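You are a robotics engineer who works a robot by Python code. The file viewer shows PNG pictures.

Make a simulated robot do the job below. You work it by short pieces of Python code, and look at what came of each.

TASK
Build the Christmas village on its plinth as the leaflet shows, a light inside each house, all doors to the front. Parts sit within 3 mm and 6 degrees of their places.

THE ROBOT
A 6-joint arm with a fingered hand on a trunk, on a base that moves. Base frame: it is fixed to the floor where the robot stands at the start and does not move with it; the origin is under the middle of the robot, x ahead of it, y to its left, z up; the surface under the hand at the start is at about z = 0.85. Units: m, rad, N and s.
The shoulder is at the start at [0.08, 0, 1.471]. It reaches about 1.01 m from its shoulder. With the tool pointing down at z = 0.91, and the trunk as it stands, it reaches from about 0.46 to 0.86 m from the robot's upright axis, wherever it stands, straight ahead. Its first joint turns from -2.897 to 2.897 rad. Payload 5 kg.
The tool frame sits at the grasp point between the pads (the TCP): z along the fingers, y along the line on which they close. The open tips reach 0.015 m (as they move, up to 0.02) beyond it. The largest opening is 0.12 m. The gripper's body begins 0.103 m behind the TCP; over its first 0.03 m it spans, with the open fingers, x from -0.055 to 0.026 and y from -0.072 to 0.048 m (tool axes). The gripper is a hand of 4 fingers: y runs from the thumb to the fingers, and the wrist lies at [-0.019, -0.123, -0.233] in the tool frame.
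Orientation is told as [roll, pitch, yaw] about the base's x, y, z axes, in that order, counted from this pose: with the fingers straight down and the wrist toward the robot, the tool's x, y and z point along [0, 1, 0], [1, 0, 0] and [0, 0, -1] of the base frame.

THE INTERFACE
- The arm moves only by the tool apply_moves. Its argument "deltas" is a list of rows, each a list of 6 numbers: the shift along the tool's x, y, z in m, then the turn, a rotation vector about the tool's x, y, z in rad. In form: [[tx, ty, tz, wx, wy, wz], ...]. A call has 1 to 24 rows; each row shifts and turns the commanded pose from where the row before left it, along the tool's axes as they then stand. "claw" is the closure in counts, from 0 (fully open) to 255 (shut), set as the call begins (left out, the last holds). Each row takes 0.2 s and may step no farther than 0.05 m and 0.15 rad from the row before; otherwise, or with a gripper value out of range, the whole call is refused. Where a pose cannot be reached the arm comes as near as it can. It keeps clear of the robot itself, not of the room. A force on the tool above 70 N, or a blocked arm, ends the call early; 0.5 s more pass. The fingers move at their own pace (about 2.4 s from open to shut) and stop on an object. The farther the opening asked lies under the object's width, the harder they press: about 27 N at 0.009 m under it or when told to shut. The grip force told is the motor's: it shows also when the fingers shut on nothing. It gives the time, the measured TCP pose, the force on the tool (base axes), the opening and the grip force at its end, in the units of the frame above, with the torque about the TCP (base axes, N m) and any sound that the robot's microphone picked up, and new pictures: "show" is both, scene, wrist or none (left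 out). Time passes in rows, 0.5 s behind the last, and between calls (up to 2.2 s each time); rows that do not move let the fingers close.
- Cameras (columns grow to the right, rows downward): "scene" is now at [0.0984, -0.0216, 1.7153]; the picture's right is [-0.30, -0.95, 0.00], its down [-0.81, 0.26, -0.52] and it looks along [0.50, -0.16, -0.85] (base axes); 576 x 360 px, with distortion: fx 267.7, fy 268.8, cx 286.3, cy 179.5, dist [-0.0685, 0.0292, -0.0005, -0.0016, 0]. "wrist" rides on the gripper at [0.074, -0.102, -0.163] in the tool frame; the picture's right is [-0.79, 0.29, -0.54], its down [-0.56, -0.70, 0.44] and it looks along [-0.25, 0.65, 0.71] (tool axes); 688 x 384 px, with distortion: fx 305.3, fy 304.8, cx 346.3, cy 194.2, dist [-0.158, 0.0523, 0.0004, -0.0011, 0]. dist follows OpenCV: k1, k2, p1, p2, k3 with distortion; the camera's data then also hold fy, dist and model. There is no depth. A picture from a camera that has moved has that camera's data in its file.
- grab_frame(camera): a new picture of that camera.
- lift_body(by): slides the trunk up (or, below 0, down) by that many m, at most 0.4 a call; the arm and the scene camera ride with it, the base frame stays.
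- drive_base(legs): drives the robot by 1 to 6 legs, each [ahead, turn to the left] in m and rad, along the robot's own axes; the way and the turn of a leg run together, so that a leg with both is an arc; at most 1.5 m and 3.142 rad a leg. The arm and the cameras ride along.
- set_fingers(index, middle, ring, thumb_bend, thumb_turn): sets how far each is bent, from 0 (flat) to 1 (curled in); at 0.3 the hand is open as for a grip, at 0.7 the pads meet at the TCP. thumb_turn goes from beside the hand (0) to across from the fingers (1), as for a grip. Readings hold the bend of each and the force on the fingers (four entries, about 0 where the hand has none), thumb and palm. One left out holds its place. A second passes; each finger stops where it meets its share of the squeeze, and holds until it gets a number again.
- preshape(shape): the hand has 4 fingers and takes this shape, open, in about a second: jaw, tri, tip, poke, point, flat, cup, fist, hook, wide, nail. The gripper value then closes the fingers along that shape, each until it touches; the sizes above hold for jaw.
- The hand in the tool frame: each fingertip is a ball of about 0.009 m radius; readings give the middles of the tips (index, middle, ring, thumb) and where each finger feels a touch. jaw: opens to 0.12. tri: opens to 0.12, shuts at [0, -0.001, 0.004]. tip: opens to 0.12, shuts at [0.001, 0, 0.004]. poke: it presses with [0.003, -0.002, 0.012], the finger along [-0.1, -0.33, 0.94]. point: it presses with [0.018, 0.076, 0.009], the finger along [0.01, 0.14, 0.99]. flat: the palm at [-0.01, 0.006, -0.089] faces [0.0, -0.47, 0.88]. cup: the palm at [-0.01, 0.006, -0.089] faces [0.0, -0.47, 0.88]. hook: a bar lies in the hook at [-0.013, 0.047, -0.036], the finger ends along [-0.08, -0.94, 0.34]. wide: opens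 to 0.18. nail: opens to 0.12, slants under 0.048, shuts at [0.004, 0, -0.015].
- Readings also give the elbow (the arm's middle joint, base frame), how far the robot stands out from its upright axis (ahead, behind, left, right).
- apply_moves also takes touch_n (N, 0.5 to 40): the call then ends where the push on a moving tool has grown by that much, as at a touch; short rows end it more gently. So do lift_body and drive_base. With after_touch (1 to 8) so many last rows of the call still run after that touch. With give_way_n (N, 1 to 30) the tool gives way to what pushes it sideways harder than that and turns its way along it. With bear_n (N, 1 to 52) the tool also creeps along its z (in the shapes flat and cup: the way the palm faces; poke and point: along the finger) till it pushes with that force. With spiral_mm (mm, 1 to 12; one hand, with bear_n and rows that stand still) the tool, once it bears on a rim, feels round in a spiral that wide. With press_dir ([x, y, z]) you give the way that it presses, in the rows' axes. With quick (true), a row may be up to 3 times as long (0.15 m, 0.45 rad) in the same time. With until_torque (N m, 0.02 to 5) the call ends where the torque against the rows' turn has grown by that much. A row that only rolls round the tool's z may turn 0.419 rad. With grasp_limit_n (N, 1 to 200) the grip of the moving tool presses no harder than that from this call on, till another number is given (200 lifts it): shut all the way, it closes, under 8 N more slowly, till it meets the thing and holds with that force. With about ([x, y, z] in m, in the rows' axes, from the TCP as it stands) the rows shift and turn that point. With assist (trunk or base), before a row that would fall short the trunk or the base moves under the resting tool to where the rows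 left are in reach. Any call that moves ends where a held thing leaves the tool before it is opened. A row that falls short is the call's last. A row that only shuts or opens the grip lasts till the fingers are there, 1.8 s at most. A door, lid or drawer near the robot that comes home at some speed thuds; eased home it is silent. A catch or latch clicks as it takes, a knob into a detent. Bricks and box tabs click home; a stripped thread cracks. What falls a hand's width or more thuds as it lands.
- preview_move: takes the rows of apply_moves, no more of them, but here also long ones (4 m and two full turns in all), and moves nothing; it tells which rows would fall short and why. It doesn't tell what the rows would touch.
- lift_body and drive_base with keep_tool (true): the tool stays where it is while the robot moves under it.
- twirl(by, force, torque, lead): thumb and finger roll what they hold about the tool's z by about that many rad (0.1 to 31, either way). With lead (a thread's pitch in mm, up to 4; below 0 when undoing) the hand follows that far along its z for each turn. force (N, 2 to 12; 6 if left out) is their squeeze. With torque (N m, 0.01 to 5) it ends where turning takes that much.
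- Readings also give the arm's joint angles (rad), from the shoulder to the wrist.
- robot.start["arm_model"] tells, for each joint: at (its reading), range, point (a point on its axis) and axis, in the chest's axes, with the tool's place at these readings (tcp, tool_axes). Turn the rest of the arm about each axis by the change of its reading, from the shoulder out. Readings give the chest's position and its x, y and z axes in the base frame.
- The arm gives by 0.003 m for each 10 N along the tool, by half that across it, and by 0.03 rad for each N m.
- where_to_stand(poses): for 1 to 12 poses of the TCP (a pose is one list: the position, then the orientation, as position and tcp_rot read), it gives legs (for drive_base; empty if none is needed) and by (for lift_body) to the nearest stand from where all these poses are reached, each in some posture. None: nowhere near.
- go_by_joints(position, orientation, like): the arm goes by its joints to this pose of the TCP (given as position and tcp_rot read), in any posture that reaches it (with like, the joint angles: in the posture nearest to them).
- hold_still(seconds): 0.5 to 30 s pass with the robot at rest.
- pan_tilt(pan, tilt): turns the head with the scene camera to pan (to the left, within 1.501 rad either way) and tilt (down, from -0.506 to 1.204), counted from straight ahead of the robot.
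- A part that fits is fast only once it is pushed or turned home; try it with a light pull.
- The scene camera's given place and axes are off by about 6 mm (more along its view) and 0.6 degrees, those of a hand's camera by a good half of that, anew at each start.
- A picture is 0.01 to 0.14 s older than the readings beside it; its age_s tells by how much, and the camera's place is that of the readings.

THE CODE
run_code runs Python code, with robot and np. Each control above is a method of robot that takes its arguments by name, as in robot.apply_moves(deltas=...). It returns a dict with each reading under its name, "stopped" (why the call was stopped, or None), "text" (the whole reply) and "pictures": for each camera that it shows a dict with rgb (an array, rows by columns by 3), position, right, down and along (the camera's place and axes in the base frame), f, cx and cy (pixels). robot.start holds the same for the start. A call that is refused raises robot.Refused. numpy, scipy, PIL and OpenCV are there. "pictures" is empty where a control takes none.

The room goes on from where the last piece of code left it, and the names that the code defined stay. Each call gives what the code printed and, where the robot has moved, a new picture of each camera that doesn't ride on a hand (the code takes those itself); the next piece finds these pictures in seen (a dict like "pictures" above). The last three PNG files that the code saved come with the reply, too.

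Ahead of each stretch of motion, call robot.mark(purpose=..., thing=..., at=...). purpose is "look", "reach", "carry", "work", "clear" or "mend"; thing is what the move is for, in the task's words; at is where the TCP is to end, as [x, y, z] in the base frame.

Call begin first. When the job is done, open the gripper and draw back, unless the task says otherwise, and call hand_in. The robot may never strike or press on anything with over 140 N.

Request:
begin()

```text
The code runs in /workdir/runs/start0.
t: 0.0
position: [0.7055, 0.1161, 1.1441]
tcp_rot: [0.0, 0.0, 0.0]
contact_force: [0.2, 0.1, 0.7]
torque: [0.0, -0.01, -0.02]
finger_gap: 0.1196
grip_force: 0.0
shape: jaw
bend: [0.3, 0.3, 0.3, 0.3, 0.97]
finger forces: [0.1, 0.0, 0.0, 0.1, 0.0, 0.0]
fingertips: [[0.0081, 0.0676, 0.0035], [-0.0142, 0.0683, 0.0052], [-0.0358, 0.0692, 0.0004], [0.0005, -0.0691, 0.002]]
joint angles: [-0.19, 0.578, 0.0, 1.829, -0.115, -1.77, 0.129]
elbow: [0.3301, 0.0466, 1.1524]
trunk travel left (down, up): [-0.75, 0.09]
robot x, y, heading: [0.0045, 0.0006, 0.001]
stands out: [0.797, 0.296, 0.338, 0.338]
chest position: [0.0006, -0.0013, 1.4701]
chest axes: [[1.0, 0.0, -0.0001], [0.0, 1.0, 0.0], [0.0001, 0.0, 1.0]]
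head pan, tilt: [-0.307, 1.019]
at 0 s; pictures: scene
```

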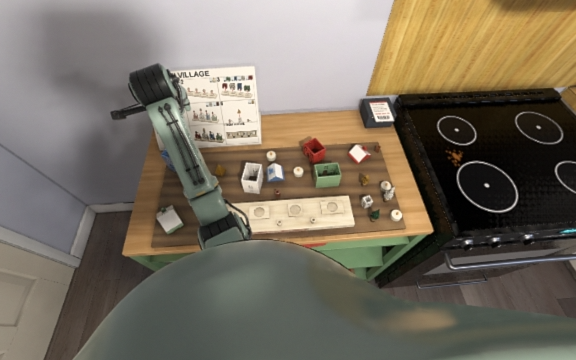

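```python
import cv2, numpy as np
from PIL import Image
print(robot.start.keys())
print({k:v for k,v in robot.start.items() if k not in ('pictures','text')})
def up(rgb,box=None,s=3,name='a.png'):
    im=Image.fromarray(np.asarray(rgb).astype(np.uint8))
    if box: im=im.crop(box)
    im=im.resize((int(im.width*s),int(im.height*s)),Image.LANCZOS); im.save(name)
g=robot.grab_frame(camera='scene'); print(g.keys())
p0=g['pictures']['scene']; print({k:v for k,v in p0.items() if k!='rgb'})
w0=robot.grab_frame(camera='wrist')['pictures']['wrist']; print({k:v for k,v in w0.items() if k!='rgb'})
up(p0['rgb'],(120,55,440,265),4.5,'a.png')
up(w0['rgb'],None,2,'b.png')
```

```text
dict_keys(['stopped', 'text', 't', 'position', 'tcp_rot', 'contact_force', 'torque', 'finger_gap', 'grip_force', 'shape', 'bend', 'finger forces', 'fingertips', 'joint angles', 'elbow', 'trunk travel left (down, up)', 'robot x, y, heading', 'stands out', 'chest position', 'chest axes', 'head pan, tilt', 'pictures', 'arm_model'])
{'stopped': None, 't': 0.0, 'position': [0.7055, 0.1161, 1.1441], 'tcp_rot': [0.0, 0.0, 0.0], 'contact_force': [0.2, 0.1, 0.7], 'torque': [0.0, -0.01, -0.02], 'finger_gap': 0.1196, 'grip_force': 0.0, 'shape': 'jaw', 'bend': [0.3, 0.3, 0.3, 0.3, 0.97], 'finger forces': [0.1, 0.0, 0.0, 0.1, 0.0, 0.0], 'fingertips': [[0.0081, 0.0676, 0.0035], [-0.0142, 0.0683, 0.0052], [-0.0358, 0.0692, 0.0004], [0.0005, -0.0691, 0.002]], 'joint angles': [-0.19, 0.578, 0.0, 1.829, -0.115, -1.77, 0.129], 'elbow': [0.3301, 0.0466, 1.1524], 'trunk travel left (down, up)': [-0.75, 0.09], 'robot x, y, heading': [0.0045, 0.0006, 0.001], 'stands out': [0.797, 0.296, 0.338, 0.338], 'chest position': [0.0006, -0.0013, 1.4701], 'chest axes': [[1.0, 0.0, -0.0001], [0.0, 1.0, 0.0], [0.0001, 0.0, 1.0]], 'head pan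, tilt': [-0.307, 1.019], 'arm_model': {'at': [-0.18989, 0.5784, 0.0, 1.82945, -0.11589, -1.76941, 0.12933], 'range': [[-2.86234, 2.86234], [-1.15192, 2.16421], [0.0, 0.0], [0.03491, 2.56563], [-2.86234, 2.86234], [-2.00713, 2.00713], [-3.00197, 3.00197]], 'point': [[0.0798, -0.0001, 0.1051], [0.0798, -0.0001, 0.0001], [0.1454, 0.0126, -0.1022], [0.3303, 0.0481, -0.3196], [0.43, 0.0673, -0.2648], [0.582, 0.0965, -0.0931], [0.6241, 0.0965, -0.149]], 'axis': [[0.0001, 0.0, -1.0], [0.1888, -0.982, 0.0], [0.0, 0.0, 0.0], [0.1888, -0.982, 0.0], [0.6576, 0.1264, 0.7427], [0.1031, -0.9917, 0.0775], [0.6018, 0.0002, -0.7986]], 'slides': [False, False, False, False, False, False, False], 'tcp': [0.7049, 0.116, -0.3261], 'tool_axes': [[-0.0001, 1.0, 0.0002], [1.0, 0.0001, 0.0], [0.0, 0.0002, -1.0]]}}
dict_keys(['stopped', 'text', 'taken', 'pictures'])
{'position': array([ 0.0984, -0.0216,  1.7153]), 'right': array([-3.026e-01, -9.531e-01,  1.000e-04]), 'down': array([-0.8116,  0.2576, -0.5243]), 'along': array([ 0.4997, -0.1587, -0.8515]), 'f': 267.7, 'cx': 286.3, 'cy': 179.5, 'fy': 268.8, 'dist': array([-0.0685,  0.0292, -0.0005, -0.0016,  0.    ]), 'model': 'radial', 'age_s': 0.105}
{'position': array([0.6022, 0.1902, 1.3082]), 'right': array([ 0.2875, -0.79  ,  0.5416]), 'down': array([-0.7013, -0.5587, -0.4427]), 'along': array([ 0.6523, -0.2526, -0.7146]), 'f': 305.3, 'cx': 346.3, 'cy': 194.2, 'fy': 304.8, 'dist': array([-0.158 ,  0.0523,  0.0004, -0.0011,  0.    ]), 'model': 'radial', 'age_s': 0.108}
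at 0 s; pictures: a.png, b.png
```

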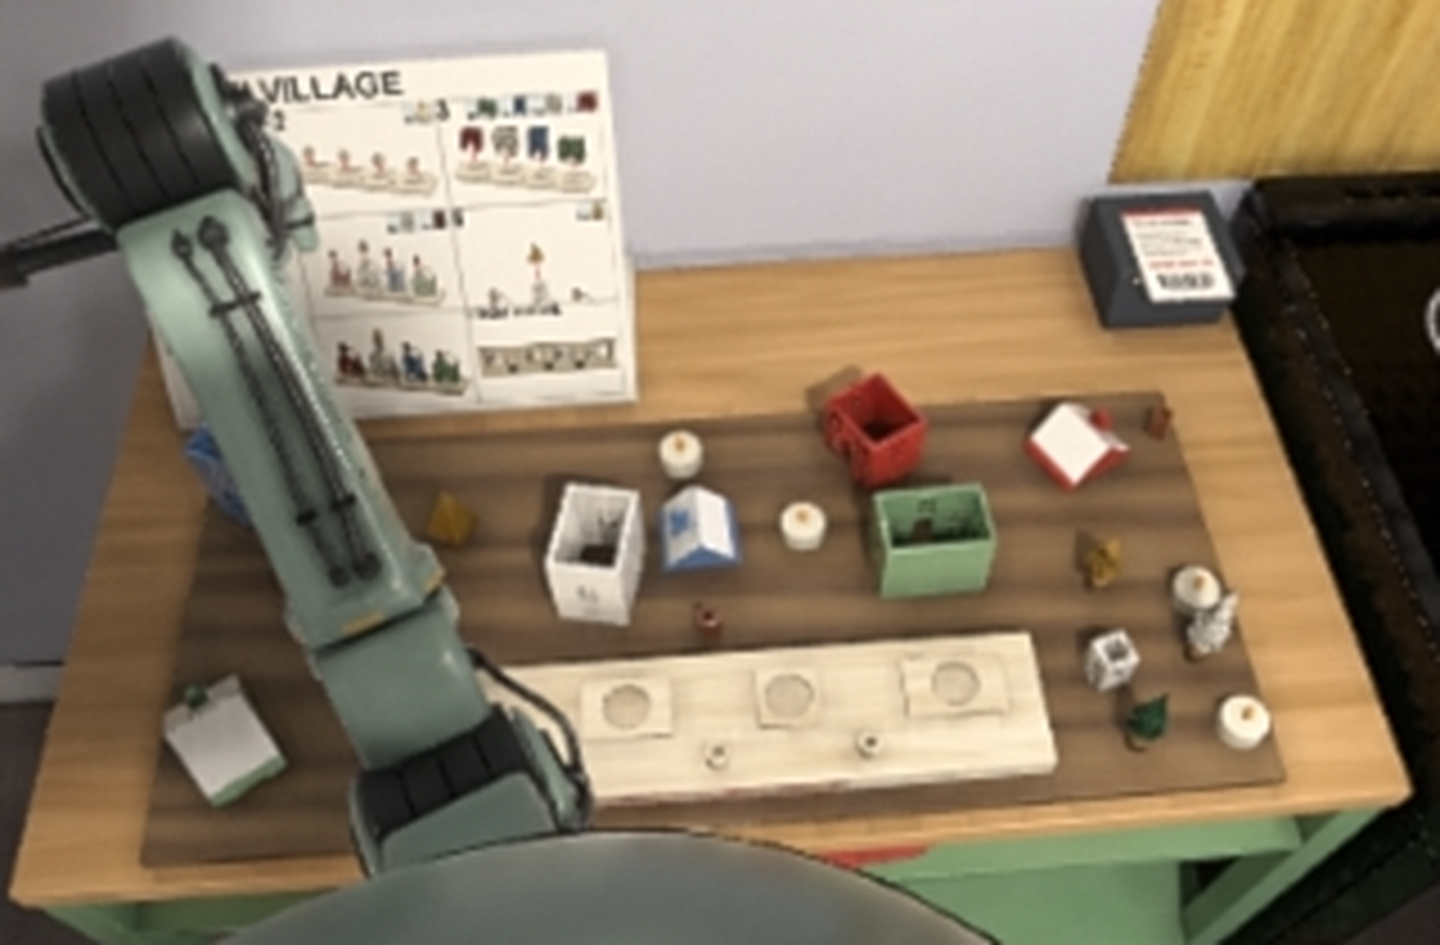

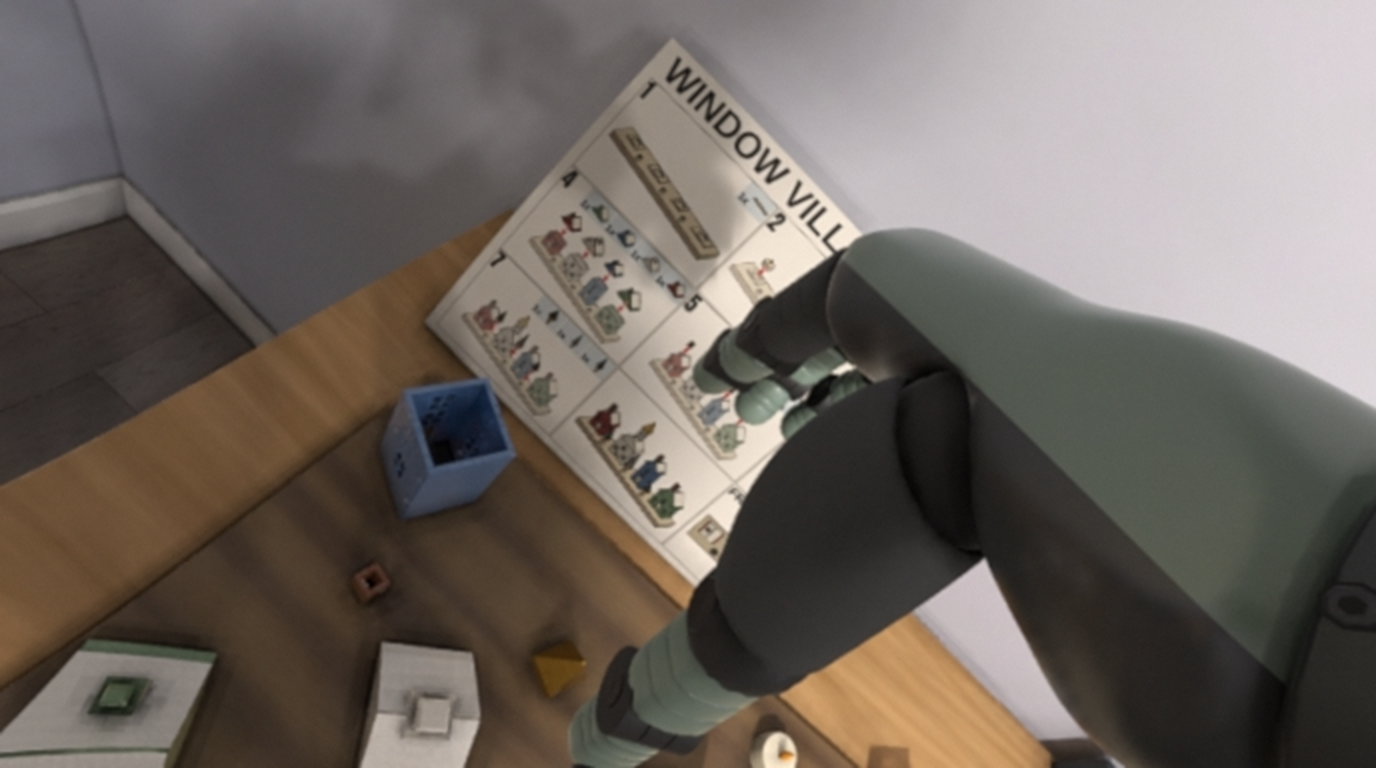

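```python
from scipy.spatial.transform import Rotation as Rot
from scipy.optimize import least_squares
import pickle
R0=np.array([[0,1,0],[1,0,0],[0,0,-1.]]).T
def Rof(rpy): return Rot.from_euler('xyz',rpy).as_matrix()@R0
def rpyof(R): return Rot.from_matrix(R@R0.T).as_euler('xyz')
def Kof(p): return np.array([[p['f'],0,p['cx']],[0,p['fy'],p['cy']],[0,0,1.]])
def Rc(p):
    M=np.array([p['right'],p['down'],p['along']],float); u,s,vt=np.linalg.svd(M); return u@vt
def proj(p,X):
    X=np.asarray(X,float); sh=X.shape[:-1]; X=X.reshape(-1,3)
    c=(X-p['position'])@Rc(p).T
    z=np.maximum(c[:,2],1e-4)
    x=c[:,0]/z;y=c[:,1]/z;k1,k2,p1,p2,k3=p['dist'];r2=x*x+y*y
    f=1+k1*r2+k2*r2*r2+k3*r2**3
    xd=x*f+2*p1*x*y+p2*(r2+2*x*x); yd=y*f+p1*(r2+2*y*y)+2*p2*x*y
    return np.stack([p['f']*xd+p['cx'],p['fy']*yd+p['cy']],-1).reshape(sh+(2,))
def ray(p,uv):
    uv=np.asarray(uv,float).reshape(-1,1,2)
    n=cv2.undistortPointsIter(uv,Kof(p),np.array(p['dist']),None,None,(3,100,1e-10)).reshape(-1,2)
    d=np.c_[n,np.ones(len(n))]@Rc(p); return d/np.linalg.norm(d,axis=1,keepdims=True)
def onz(p,uv,z):
    d=ray(p,uv); t=(z-p['position'][2])/d[:,2]; return p['position']+d*t[:,None]
def tri(obs):
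    A=np.zeros((3,3));b=np.zeros(3)
    for p,uv in obs:
        d=ray(p,uv)[0];M=np.eye(3)-np.outer(d,d);A+=M;b+=M@p['position']
    X=np.linalg.solve(A,b); return X,[np.round(proj(p,X)-np.array(uv),1) for p,uv in obs]
def shot(cam,n=8):
    ps=[robot.grab_frame(camera=cam)['pictures'][cam] for _ in range(n)]
    p=dict(ps[-1]); p['rgb']=np.mean([q['rgb'].astype(np.float32) for q in ps],0); 
    p['sd']=float(np.std(ps[0]['rgb'].astype(float)-ps[-1]['rgb'])); return p
def plane_view(p,O,U,V,w,h,res):
    a,b=np.meshgrid(np.arange(int(w/res))*res,np.arange(int(h/res))*res)
    X=np.array(O)+a[...,None]*np.array(U)+b[...,None]*np.array(V)
    uv=proj(p,X).astype(np.float32)
    return np.clip(cv2.remap(np.asarray(p['rgb'],np.float32),uv[...,0],uv[...,1],cv2.INTER_CUBIC),0,255).astype(np.uint8)
def save(a,name): Image.fromarray(np.clip(a,0,255).astype(np.uint8)).save(name)
def warp4(p,corners,W,H):
    n=cv2.undistortPoints(np.array(corners,float).reshape(-1,1,2),Kof(p),np.array(p['dist'])).reshape(-1,2)
    Hm=cv2.getPerspectiveTransform(np.float32([[0,0],[W,0],[W,H],[0,H]]),np.float32(n))
    a,b=np.meshgrid(np.arange(W),np.arange(H)); q=np.stack([a,b,np.ones_like(a)],-1)@Hm.T
    X=p['position']+(q/q[...,2:])@Rc(p)
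    uv=proj(p,X).astype(np.float32)
    return np.clip(cv2.remap(np.asarray(p['rgb'],np.float32),uv[...,0],uv[...,1],cv2.INTER_CUBIC),0,255).astype(np.uint8)
S0=shot('scene');W0=shot('wrist');print(S0['sd'],W0['sd'])
print('leaflet', onz(S0,[[261.5,144],[160,151]],0.85), onz(W0,[[213,161]],0.85))
print('plinth',onz(S0,[[349,196],[354.5,225],[250,232]],0.865))
print('table',onz(S0,[[122,255],[433,232],[385,109]],0.85))
print('spire',tri([(S0,(220,167)),(W0,(274.5,334))]))
up(W0['rgb'],(205,10,440,300),4.5,'a.png')
up(S0['rgb'],(170,60,270,150),12,'b.png')
```

```text
1.0924071229098644 2.539814136421009
leaflet [[ 0.80095998 -0.13710413  0.85      ]
 [ 0.89411624  0.27097976  0.85      ]] [[0.90564517 0.2738575  0.85      ]]
plinth [[ 0.46242124 -0.37488175  0.865     ]
 [ 0.35467654 -0.34649456  0.865     ]
 [ 0.43853922 -0.00253429  0.865     ]]
table [[ 0.49190517  0.42226839  0.85      ]
 [ 0.24998796 -0.60262244  0.85      ]
 [ 0.8302769  -0.73124939  0.85      ]]
spire (array([0.70731817, 0.05137663, 0.88302092]), [array([-1.4,  2.1]), array([ 6.6, -1.6])])
at 0 s; pictures: a.png, b.png
```

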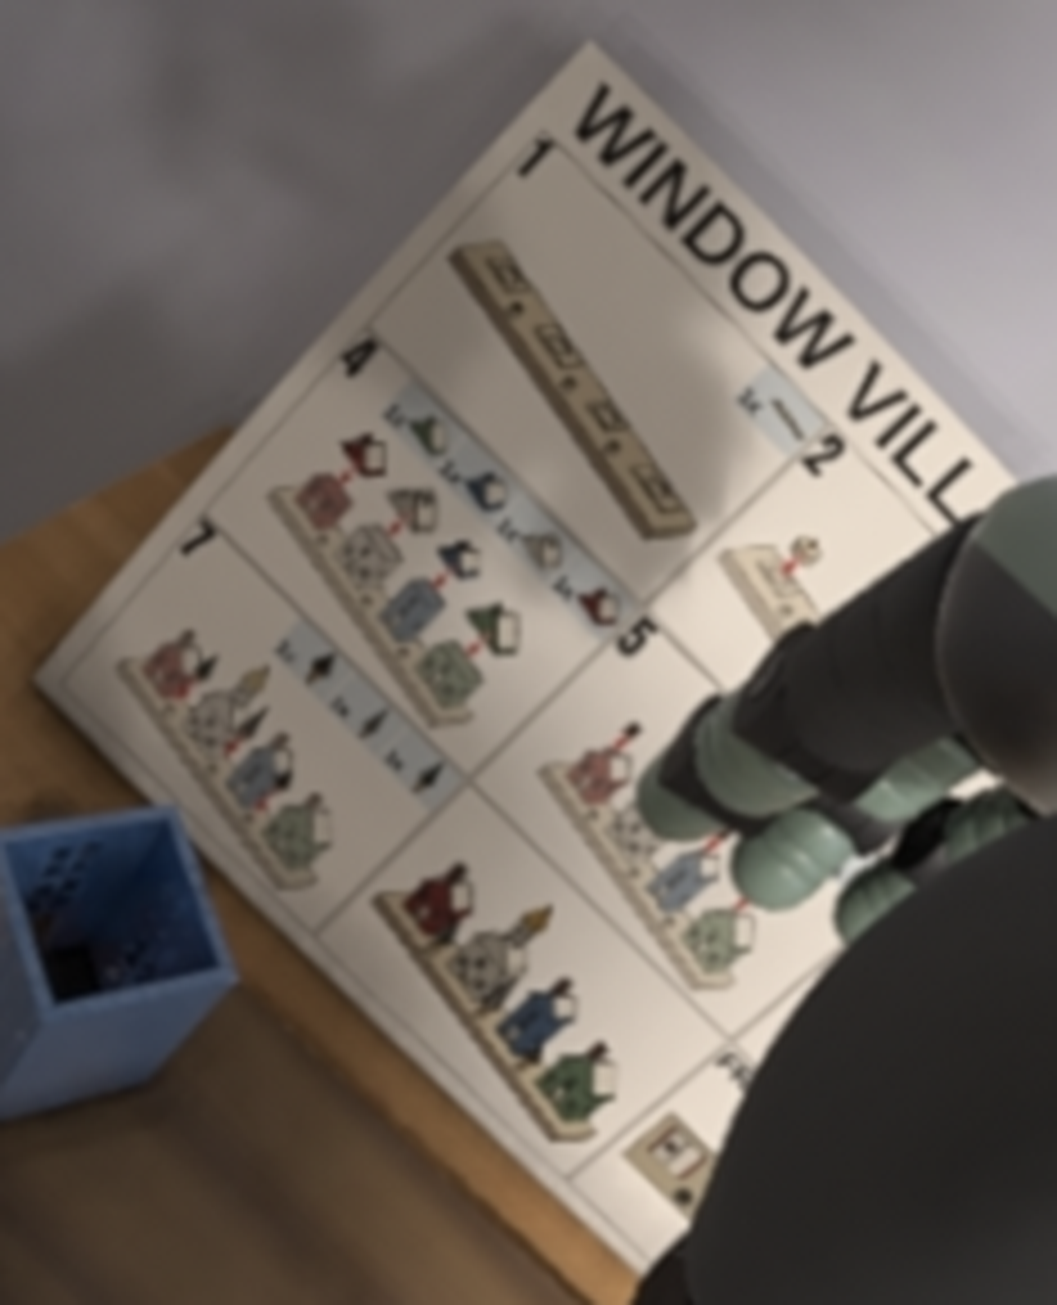

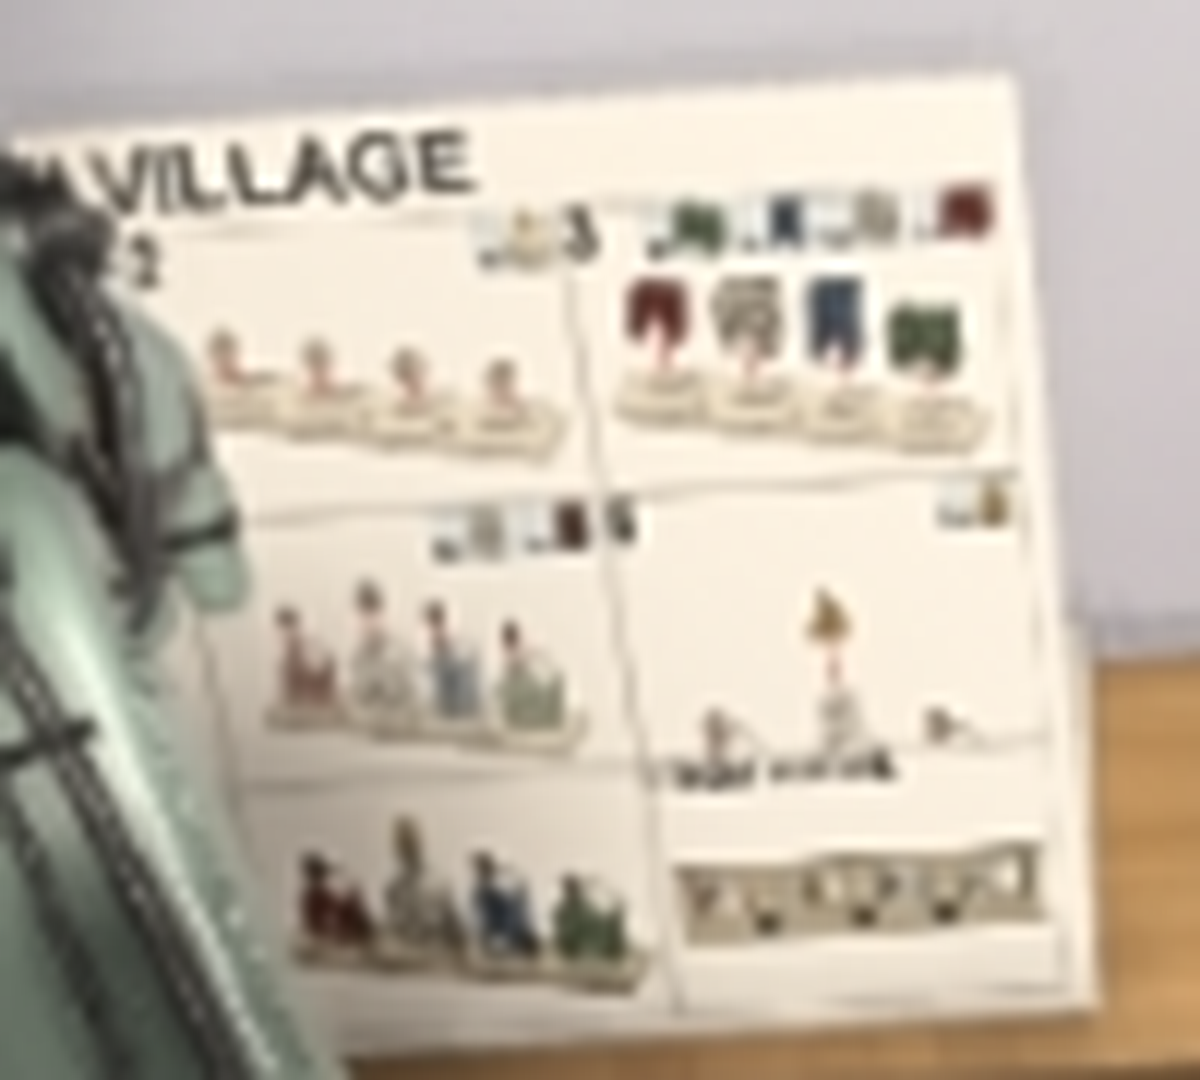

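```python
TH=np.radians(-13.3)
Ut=np.array([np.cos(TH),np.sin(TH),0]);Vt=np.array([-np.sin(TH),np.cos(TH),0]);Z=np.array([0,0,1.])
def T2B(u,v,z): return u*Ut+v*Vt+z*Z
def B2T(X): X=np.asarray(X); return np.stack([X@Ut,X@Vt,X@Z],-1)
def top(p,u0,u1,v0,v1,z,res=0.001,grid=0.05,gain=1.0):
    im=plane_view(p,T2B(u1,v1,z),-Vt,-Ut,v1-v0,u1-u0,res)
    im=np.clip(im*gain,0,255).astype(np.uint8).copy()
    if grid:
        for u in np.arange(np.ceil(u0/grid)*grid,u1,grid):
            r=int(round((u1-u)/res)); cv2.line(im,(0,r),(12,r),(0,255,255),1); cv2.putText(im,'%.3f'%u,(14,r+4),0,0.4,(0,255,255),1)
            for v in np.arange(np.ceil(v0/grid)*grid,v1,grid):
                c=int(round((v1-v)/res)); cv2.drawMarker(im,(c,r),(0,255,255),0,5,1)
        for v in np.arange(np.ceil(v0/grid)*grid,v1,grid):
            c=int(round((v1-v)/res)); cv2.putText(im,'%.3f'%v,(c-18,12),0,0.4,(0,255,255),1)
    return im
save(top(S0,0.36,0.9,-0.55,0.55,0.855,0.0007),'a.png')
save(top(W0,0.5,0.9,-0.1,0.55,0.855,0.0006,gain=1.4),'b.png')
for name,p,uv in [('TR',S0,(254.5,66)),('TL',W0,(336,19))]:
    d=ray(p,uv)[0]; 
    for h in (0.25,0.28,0.3): print(name,h,B2T(onz(p,uv,0.85+h)))
print(robot.preview_move(deltas=[[0,0,0.2,0,0,0]])['text'])
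```

```text
TR 0.25 [[0.97765364 0.0532629  1.1       ]]
TR 0.28 [[0.93489773 0.05074478 1.13      ]]
TR 0.3 [[0.90639379 0.04906603 1.15      ]]
TL 0.25 [[0.99535543 0.48309666 1.1       ]]
TL 0.28 [[0.93007264 0.46011942 1.13      ]]
TL 0.3 [[0.88655078 0.44480125 1.15      ]]
every row is in reach
fingertips at the last pose, as now bent (base frame): [[0.773, 0.124, 0.941], [0.774, 0.102, 0.94], [0.774, 0.08, 0.945], [0.636, 0.116, 0.943]]
at 0 s; pictures: scene, a.png, b.png
```

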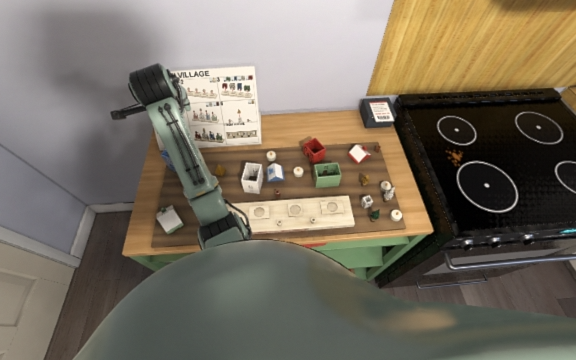

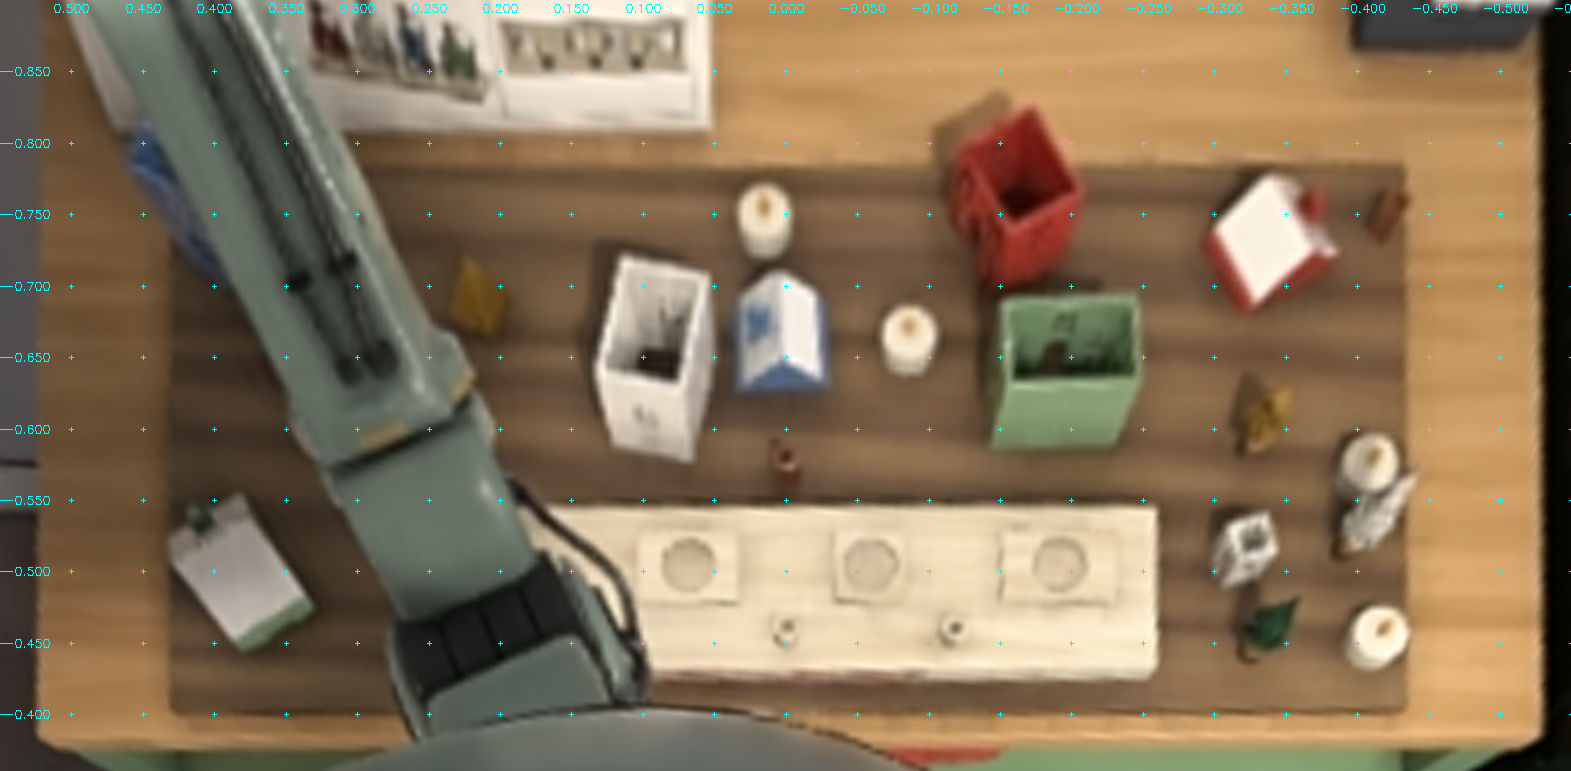

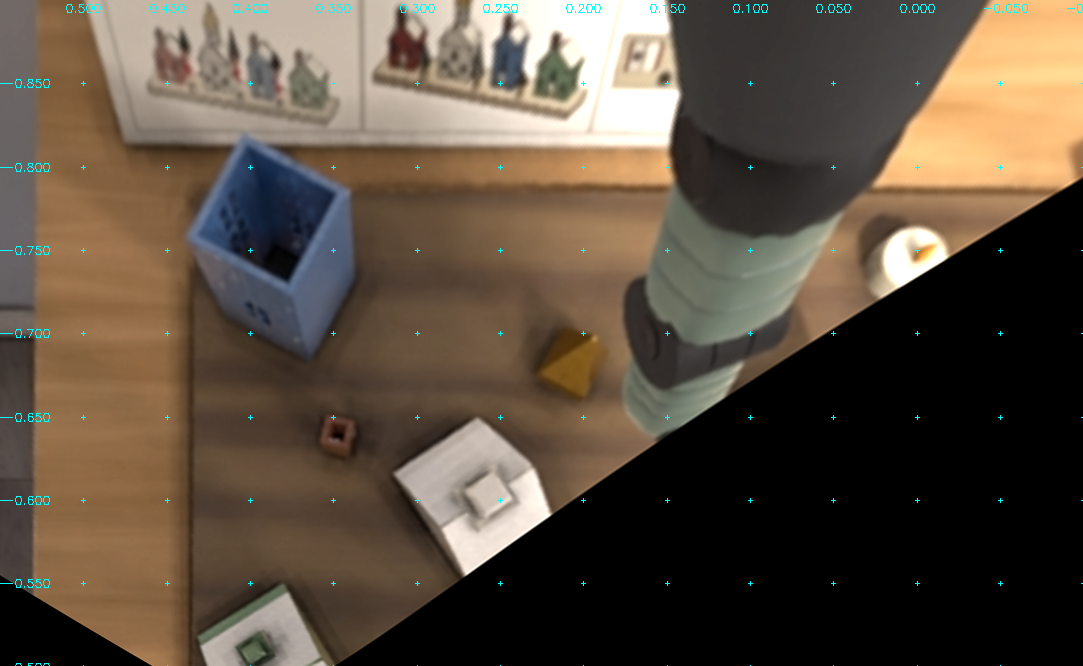

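```python
AM=robot.start['arm_model']
q0=np.array(AM['at']);QL=np.array(AM['range']);JP=np.array(AM['point']);JA=np.array(AM['axis'])
IDX=[0,1,3,4,5,6]
JA=np.array([a/np.linalg.norm(a) if np.linalg.norm(a)>0 else a for a in JA])
TA=np.array(AM['tool_axes']).T
def rod(a,t):
    K=np.array([[0,-a[2],a[1]],[a[2],0,-a[0]],[-a[1],a[0],0]]);return np.eye(3)+np.sin(t)*K+(1-np.cos(t))*K@K
def fk(q,full=False):
    R=np.eye(3);t=np.zeros(3);pts=[];ax=[]
    for i in IDX:
        pts.append(R@JP[i]+t);ax.append(R@JA[i])
        Ri=rod(JA[i],q[i]-q0[i]); t=t+R@(JP[i]-Ri@JP[i]); R=R@Ri
    p=R@np.array(AM['tcp'])+t
    return (p,R@TA,np.array(pts),np.array(ax)) if full else (p,R@TA)
def ik(p,R,qs,it=60):
    q=qs.copy()
    for k in range(it):
        pp,RR,pts,ax=fk(q,True)
        e=np.r_[p-pp,0.3*Rot.from_matrix(R@RR.T).as_rotvec()]
        if np.linalg.norm(e)<2e-4: break
        J=np.r_[np.cross(ax,pp-pts).T,0.3*ax.T]
        dq=J.T@np.linalg.solve(J@J.T+1e-4*np.eye(6),e)
        dq*=min(1,0.3/np.abs(dq).max())
        q[IDX]+=dq; q=np.clip(q,QL[:,0],QL[:,1])
    return q,np.linalg.norm(e)
def toolR(yawT,pitch=0,roll=0):  # degrees, yaw counted from the counter's forward
    return Rot.from_euler('z',TH+np.radians(yawT)).as_matrix()@Rof(np.radians([roll,pitch,0]))
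def yawrange(u,v,z,bu,bv,cz,head=0.0):
    chest=T2B(bu,bv,cz);Rb=Rot.from_euler('z',head).as_matrix()
    p=Rb.T@(T2B(u,v,z)-chest); y0=np.degrees(np.arctan2(v-bv,u-bu))
    qs=q0.copy();qs[0]=-np.arctan2(p[1],p[0])
    qc,e=ik(p,Rb.T@toolR(y0),qs)
    if e>1e-3: c='X'
    else: c=''
    out=[]
    for s in (-1,1):
        q=qc.copy();last=None
        for k in range(1,40):
            q,e=ik(p,Rb.T@toolR(y0+s*5*k),q,30)
            if e>1e-3: break
            last=round(y0+s*5*k)
        out.append(last)
    return c,out
pts={'tree':(0.45,0,0.91),'siteR':(0.5,0.19,0.95),'siteG':(0.5,-0.19,0.93),'spireP':(0.5,0.07,1.05),'hi':(0.5,0.0,1.12),'blue':(0.73,0.38,0.92),'green':(0.62,-0.19,0.9),'chim':(0.74,-0.415,0.87),'light':(0.445,-0.405,0.87)}
for bu,cz in [(0,1.47),(0,1.35),(0,1.2),(0,1.55),(-0.08,1.47),(-0.08,1.35),(-0.08,1.2),(-0.15,1.3)]:
    print(bu,cz,{k:yawrange(*v,bu,0,cz) for k,v in pts.items()})
```

```text
0 1.47 {'tree': ('', [-85, 85]), 'siteR': ('', [-59, 111]), 'siteG': ('', [-116, 69]), 'spireP': ('', [-47, 63]), 'hi': ('', [-15, 10]), 'blue': ('', [-33, 72]), 'green': ('', [-162, 103]), 'chim': ('X', [None, None]), 'light': ('', [-192, 78])}
0 1.35 {'tree': ('', [-60, 50]), 'siteR': ('', [-29, 76]), 'siteG': ('', [-86, 34]), 'spireP': ('X', [None, None]), 'hi': ('X', [None, None]), 'blue': ('', [-53, 92]), 'green': ('', [-107, 73]), 'chim': ('', [-84, 1]), 'light': ('', [-137, 48])}
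0 1.2 {'tree': ('X', [None, None]), 'siteR': ('X', [None, None]), 'siteG': ('X', [None, None]), 'spireP': ('X', [None, None]), 'hi': ('X', [None, None]), 'blue': ('', [-68, 107]), 'green': ('', [-62, 28]), 'chim': ('', [-104, 21]), 'light': ('', [-92, 3])}
0 1.55 {'tree': ('', [-110, 110]), 'siteR': ('', [-79, 136]), 'siteG': ('', [-141, 104]), 'spireP': ('', [-67, 83]), 'hi': ('', [-60, 55]), 'blue': ('', [-8, 47]), 'green': ('', [-132, 73]), 'chim': ('X', [None, None]), 'light': ('', [-162, 43])}
-0.08 1.47 {'tree': ('', [-95, 95]), 'siteR': ('', [-72, 118]), 'siteG': ('', [-123, 92]), 'spireP': ('', [-58, 72]), 'hi': ('', [-40, 40]), 'blue': ('X', [None, None]), 'green': ('', [-115, 60]), 'chim': ('X', [None, None]), 'light': ('', [-153, 47])}
-0.08 1.35 {'tree': ('', [-65, 60]), 'siteR': ('', [-42, 88]), 'siteG': ('', [-93, 52]), 'spireP': ('X', [None, None]), 'hi': ('X', [None, None]), 'blue': ('', [-20, 55]), 'green': ('', [-140, 85]), 'chim': ('X', [None, None]), 'light': ('', [-148, 82])}
-0.08 1.2 {'tree': ('X', [None, None]), 'siteR': ('X', [None, None]), 'siteG': ('X', [None, None]), 'spireP': ('X', [None, None]), 'hi': ('X', [None, None]), 'blue': ('', [-35, 70]), 'green': ('', [-85, 60]), 'chim': ('', [-57, -17]), 'light': ('', [-103, 27])}
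-0.15 1.3 {'tree': ('', [-60, 60]), 'siteR': ('', [-44, 86]), 'siteG': ('', [-91, 59]), 'spireP': ('X', [None, None]), 'hi': ('X', [None, None]), 'blue': ('X', [None, None]), 'green': ('', [-114, 61]), 'chim': ('X', [None, None]), 'light': ('', [-159, 61])}
at 0 s; pictures: none, as the robot has not moved
```

```python
from scipy.spatial.transform import Slerp
from scipy.interpolate import CubicSpline
LOG=[]
st=dict(robot.start)
CMD=[np.array(st['position'],float),Rof(st['tcp_rot'])]
def upd(r,verbose=True):
    global st
    st=r;LOG.append({k:v for k,v in r.items() if k!='pictures'})
    R=Rof(r['tcp_rot']); e=np.degrees(rpyof(Rot.from_euler('z',-TH).as_matrix()@R))
    if verbose: print('t',r['t'],'T',np.round(B2T(r['position']),4),'rpyT',np.round(e,2),'F',r['contact_force'],'tq',r['torque'],'gap',r['finger_gap'],'grip',r['grip_force'],'ff',r['finger forces'],'chest',r['chest position'][2],'stopped:',r['stopped'], {k:r[k] for k in r if 'sound' in k or 'hear' in k})
    return r
def rows_from(poses,start=None):
    p,R=start if start is not None else CMD
    rows=[]
    for P,Q in poses:
        rows.append(list(np.r_[R.T@(P-p),Rot.from_matrix(R.T@Q).as_rotvec()])); p,R=P,Q
    return [[float(x) for x in r] for r in rows]
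def path(wps,step=0.04,astep=0.13,blend=0.03,start=None,ease=True):
    # wps: [(pos_base,R)], corners rounded, rows eased at both ends
    s0=start if start is not None else CMD
    P=[np.array(s0[0])]+[np.array(w[0]) for w in wps];Rs=[s0[1]]+[w[1] for w in wps]
    L=[max(np.linalg.norm(P[i+1]-P[i])/step,Rot.from_matrix(Rs[i].T@Rs[i+1]).magnitude()/astep,1e-6) for i in range(len(P)-1)]
    S=np.r_[0,np.cumsum(L)];sl=Slerp(S,Rot.from_matrix(np.array(Rs)));P=np.array(P)
    lin=lambda s:np.array([np.interp(s,S,P[:,k]) for k in range(3)])
    n=max(1,int(np.ceil(S[-1])))
    if ease and n>=3:
        n=int(np.ceil(S[-1]+1.0)); w=np.ones(n);w[0]=0.55;w[-1]=0.45
    else: w=np.ones(n)
    ss=np.cumsum(w)/w.sum()*S[-1];out=[]
    for s in ss:
        s=min(s,S[-1]);b=min(blend/step,s,S[-1]-s)
        out.append((np.mean([lin(x) for x in np.linspace(s-b,s+b,9)],0),sl([s]).as_matrix()[0]))
    return out
def check(poses,cz=None):
    q=np.array(st['joint angles'],float);ch=np.array(st['chest position'],float)
    if cz: ch[2]=cz
    worst=0;mg=9
    for P,Q in poses:
        q,e=ik(P-ch,Q,q);worst=max(worst,e);mg=min(mg,np.min(np.minimum(q-QL[:,0],QL[:,1]-q)[IDX]))
    return round(worst,4),round(mg,3),np.round(q,2)
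def run(poses,pre=True,**kw):
    global CMD
    for i in range(0,len(poses),24):
        ch=poses[i:i+24];rows=rows_from(ch)
        if pre and 'assist' not in kw:
            t=robot.preview_move(deltas=rows)['text']
            if not t.startswith('every row is in reach'): print('PREVIEW:',t); raise RuntimeError('out of reach')
        r=upd(robot.apply_moves(deltas=rows,**kw))
        if r['stopped'] or 'bear_n' in kw or 'give_way_n' in kw:
            CMD=[np.array(r['position'],float),Rof(r['tcp_rot'])]; print(r['text'])
            if r['stopped']: break
        else: CMD=[ch[-1][0],ch[-1][1]]
    return r
def W(u,v,z,yaw=0,pitch=0,roll=0): return (T2B(u,v,z),toolR(yaw,pitch,roll))
def mark(purpose,thing,at): robot.mark(purpose=purpose,thing=thing,at=[float(x) for x in at])
SH={'S0':S0,'W0':W0}
def snap(name,cam='wrist',n=6):
    p=shot(cam,n);p['st']={k:v for k,v in st.items() if k not in('pictures',)};SH[name]=p;return p
W0['st']=dict(robot.start)
goal=W(0.735,0.15,1.0,12)
print(check(path([goal])))
mark('look','leaflet',goal[0])
r=upd(robot.preshape(shape='tri'));print(r['text'])
r=run(path([goal]),claw=120);print(r['text'])
p=snap('W1');up(p['rgb'],None,2,'a.png')
```

```text
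(np.float64(0.0), np.float64(0.273), array([ 0.07,  0.48,  0.  ,  1.52,  0.03, -1.35, -0.04]))
t 0.9 T [0.6597 0.2752 1.1441] rpyT [ 0.   0.  13.3] F [0.5, 0.5, 0.5] tq [0.01, -0.01, -0.01] gap 0.1186 grip 0.0 ff [0.0, 0.0, 0.0, 0.0, 0.0, 0.1] chest 1.4701 stopped: None {}
t: 0.9
position: [0.7053, 0.1161, 1.1441]
tcp_rot: [0.0, 0.0, 0.0]
contact_force: [0.5, 0.5, 0.5]
torque: [0.01, -0.01, -0.01]
finger_gap: 0.1186
grip_force: 0.0
shape: tri
bend: [0.31, 0.3, 0.94, 0.3, 0.97]
finger forces: [0.0, 0.0, 0.0, 0.0, 0.0, 0.1]
fingertips: [[0.011, 0.0679, 0.0039], [-0.0106, 0.0689, 0.0043], [-0.0333, -0.0076, -0.0629], [0.0004, -0.0698, 0.0017]]
joint angles: [-0.19, 0.578, 0.0, 1.829, -0.117, -1.77, 0.129]
elbow: [0.3301, 0.0466, 1.1524]
trunk travel left (down, up): [-0.75, 0.09]
robot x, y, heading: [0.0045, 0.0006, 0.001]
stands out: [0.797, 0.296, 0.338, 0.338]
chest position: [0.0005, -0.0013, 1.4701]
chest axes: [[1.0, 0.0, 0.0], [0.0, 1.0, 0.0], [0.0, 0.0, 1.0]]
head pan, tilt: [-0.307, 1.019]
t 2.8 T [0.7357 0.1489 1.0015] rpyT [-0.17  0.23 12.15] F [-1.0, 1.0, 0.4] tq [-0.02, 0.01, 0.02] gap 0.0628 grip 0.1 ff [0.0, 0.0, 0.0, 0.0, 0.0, 0.1] chest 1.4701 stopped: None {}
t: 2.8
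position: [0.7502, -0.0243, 1.0015]
tcp_rot: [-0.003, 0.004, -0.02]
contact_force: [-1.0, 1.0, 0.4]
torque: [-0.02, 0.01, 0.02]
finger_gap: 0.0628
grip_force: 0.1
shape: tri
bend: [0.49, 0.49, 0.95, 0.48, 1.0]
finger forces: [0.0, 0.0, 0.0, 0.0, 0.0, 0.1]
fingertips: [[0.0108, 0.0401, 0.0049], [-0.0115, 0.0406, 0.0045], [-0.0336, -0.0077, -0.0657], [-0.0004, -0.0408, 0.0027]]
joint angles: [0.073, 0.483, 0.0, 1.513, 0.031, -1.356, -0.049]
elbow: [0.3032, -0.0179, 1.1286]
joints allow a turn about the tool's z of: [1.92, -1.571]
trunk travel left (down, up): [-0.75, 0.09]
robot x, y, heading: [0.0045, 0.0006, 0.001]
stands out: [0.832, 0.296, 0.338, 0.338]
chest position: [0.0005, -0.0013, 1.4701]
chest axes: [[1.0, 0.0, -0.0001], [0.0, 1.0, -0.0001], [0.0001, 0.0001, 1.0]]
head pan, tilt: [-0.307, 1.019]
at 3 s; pictures: scene, a.png
```

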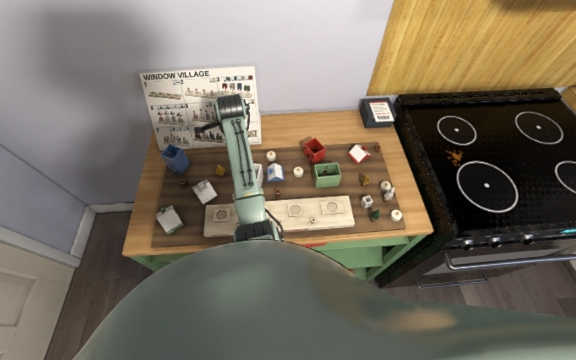

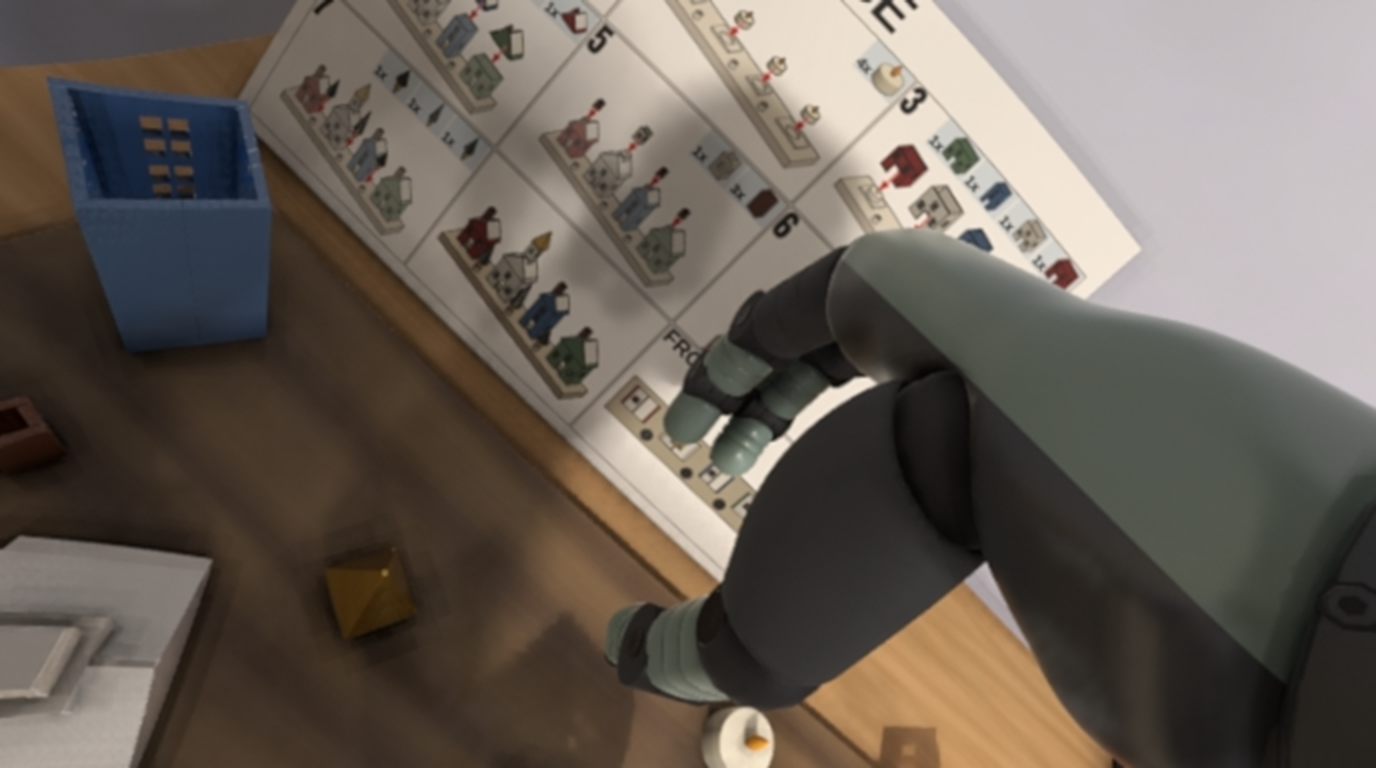

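```python
S1=snap('S1','scene');W1=snap('W1',n=12)
c={}
c['TL']=tri([(S1,(140.5,73)),(W0,(336,19))]);c['TR']=tri([(S0,(254.5,66)),(W1,(570.5,124))]);c['BL']=tri([(W0,(213,161)),(W1,(119,49))])
for k in c: print(k,B2T(c[k][0]),c[k][1])
LO=c['TL'][0];LU=c['TR'][0]-LO;LW=np.linalg.norm(LU);LU/=LW;LV=c['BL'][0]-LO;LV-=LU*(LV@LU);LH=np.linalg.norm(LV);LV/=LH;print(LW,LH)
def leaf(p,a0,a1,b0,b1,res,gain=1.6): return np.clip(plane_view(p,LO+a0*LU+b0*LV,LU,LV,a1-a0,b1-b0,res)*gain,0,255)
save(leaf(W1,0,0.29,0.1,0.305,0.0002,1.8),'a.png')
save(leaf(W1,0.15,0.43,0.0,0.305,0.00027,1.3),'b.png')
save(top(S1,0.36,0.9,-0.15,0.55,0.855,0.0005),'c.png')
```

```text
TL [0.9589104  0.46730228 1.11446246] [array([-1.1, -0.5]), array([0.6, 2.7])]
TR [0.96011095 0.05347371 1.11392252] [array([-0.4, -0.4]), array([-0.3,  1.8])]
BL [0.81380801 0.47053428 0.86380344] [array([ 1.6, -1.2]), array([-2.5,  1.5])]
0.41383066300852445 0.2896274050405472
at 3 s; pictures: a.png, b.png, c.png
```

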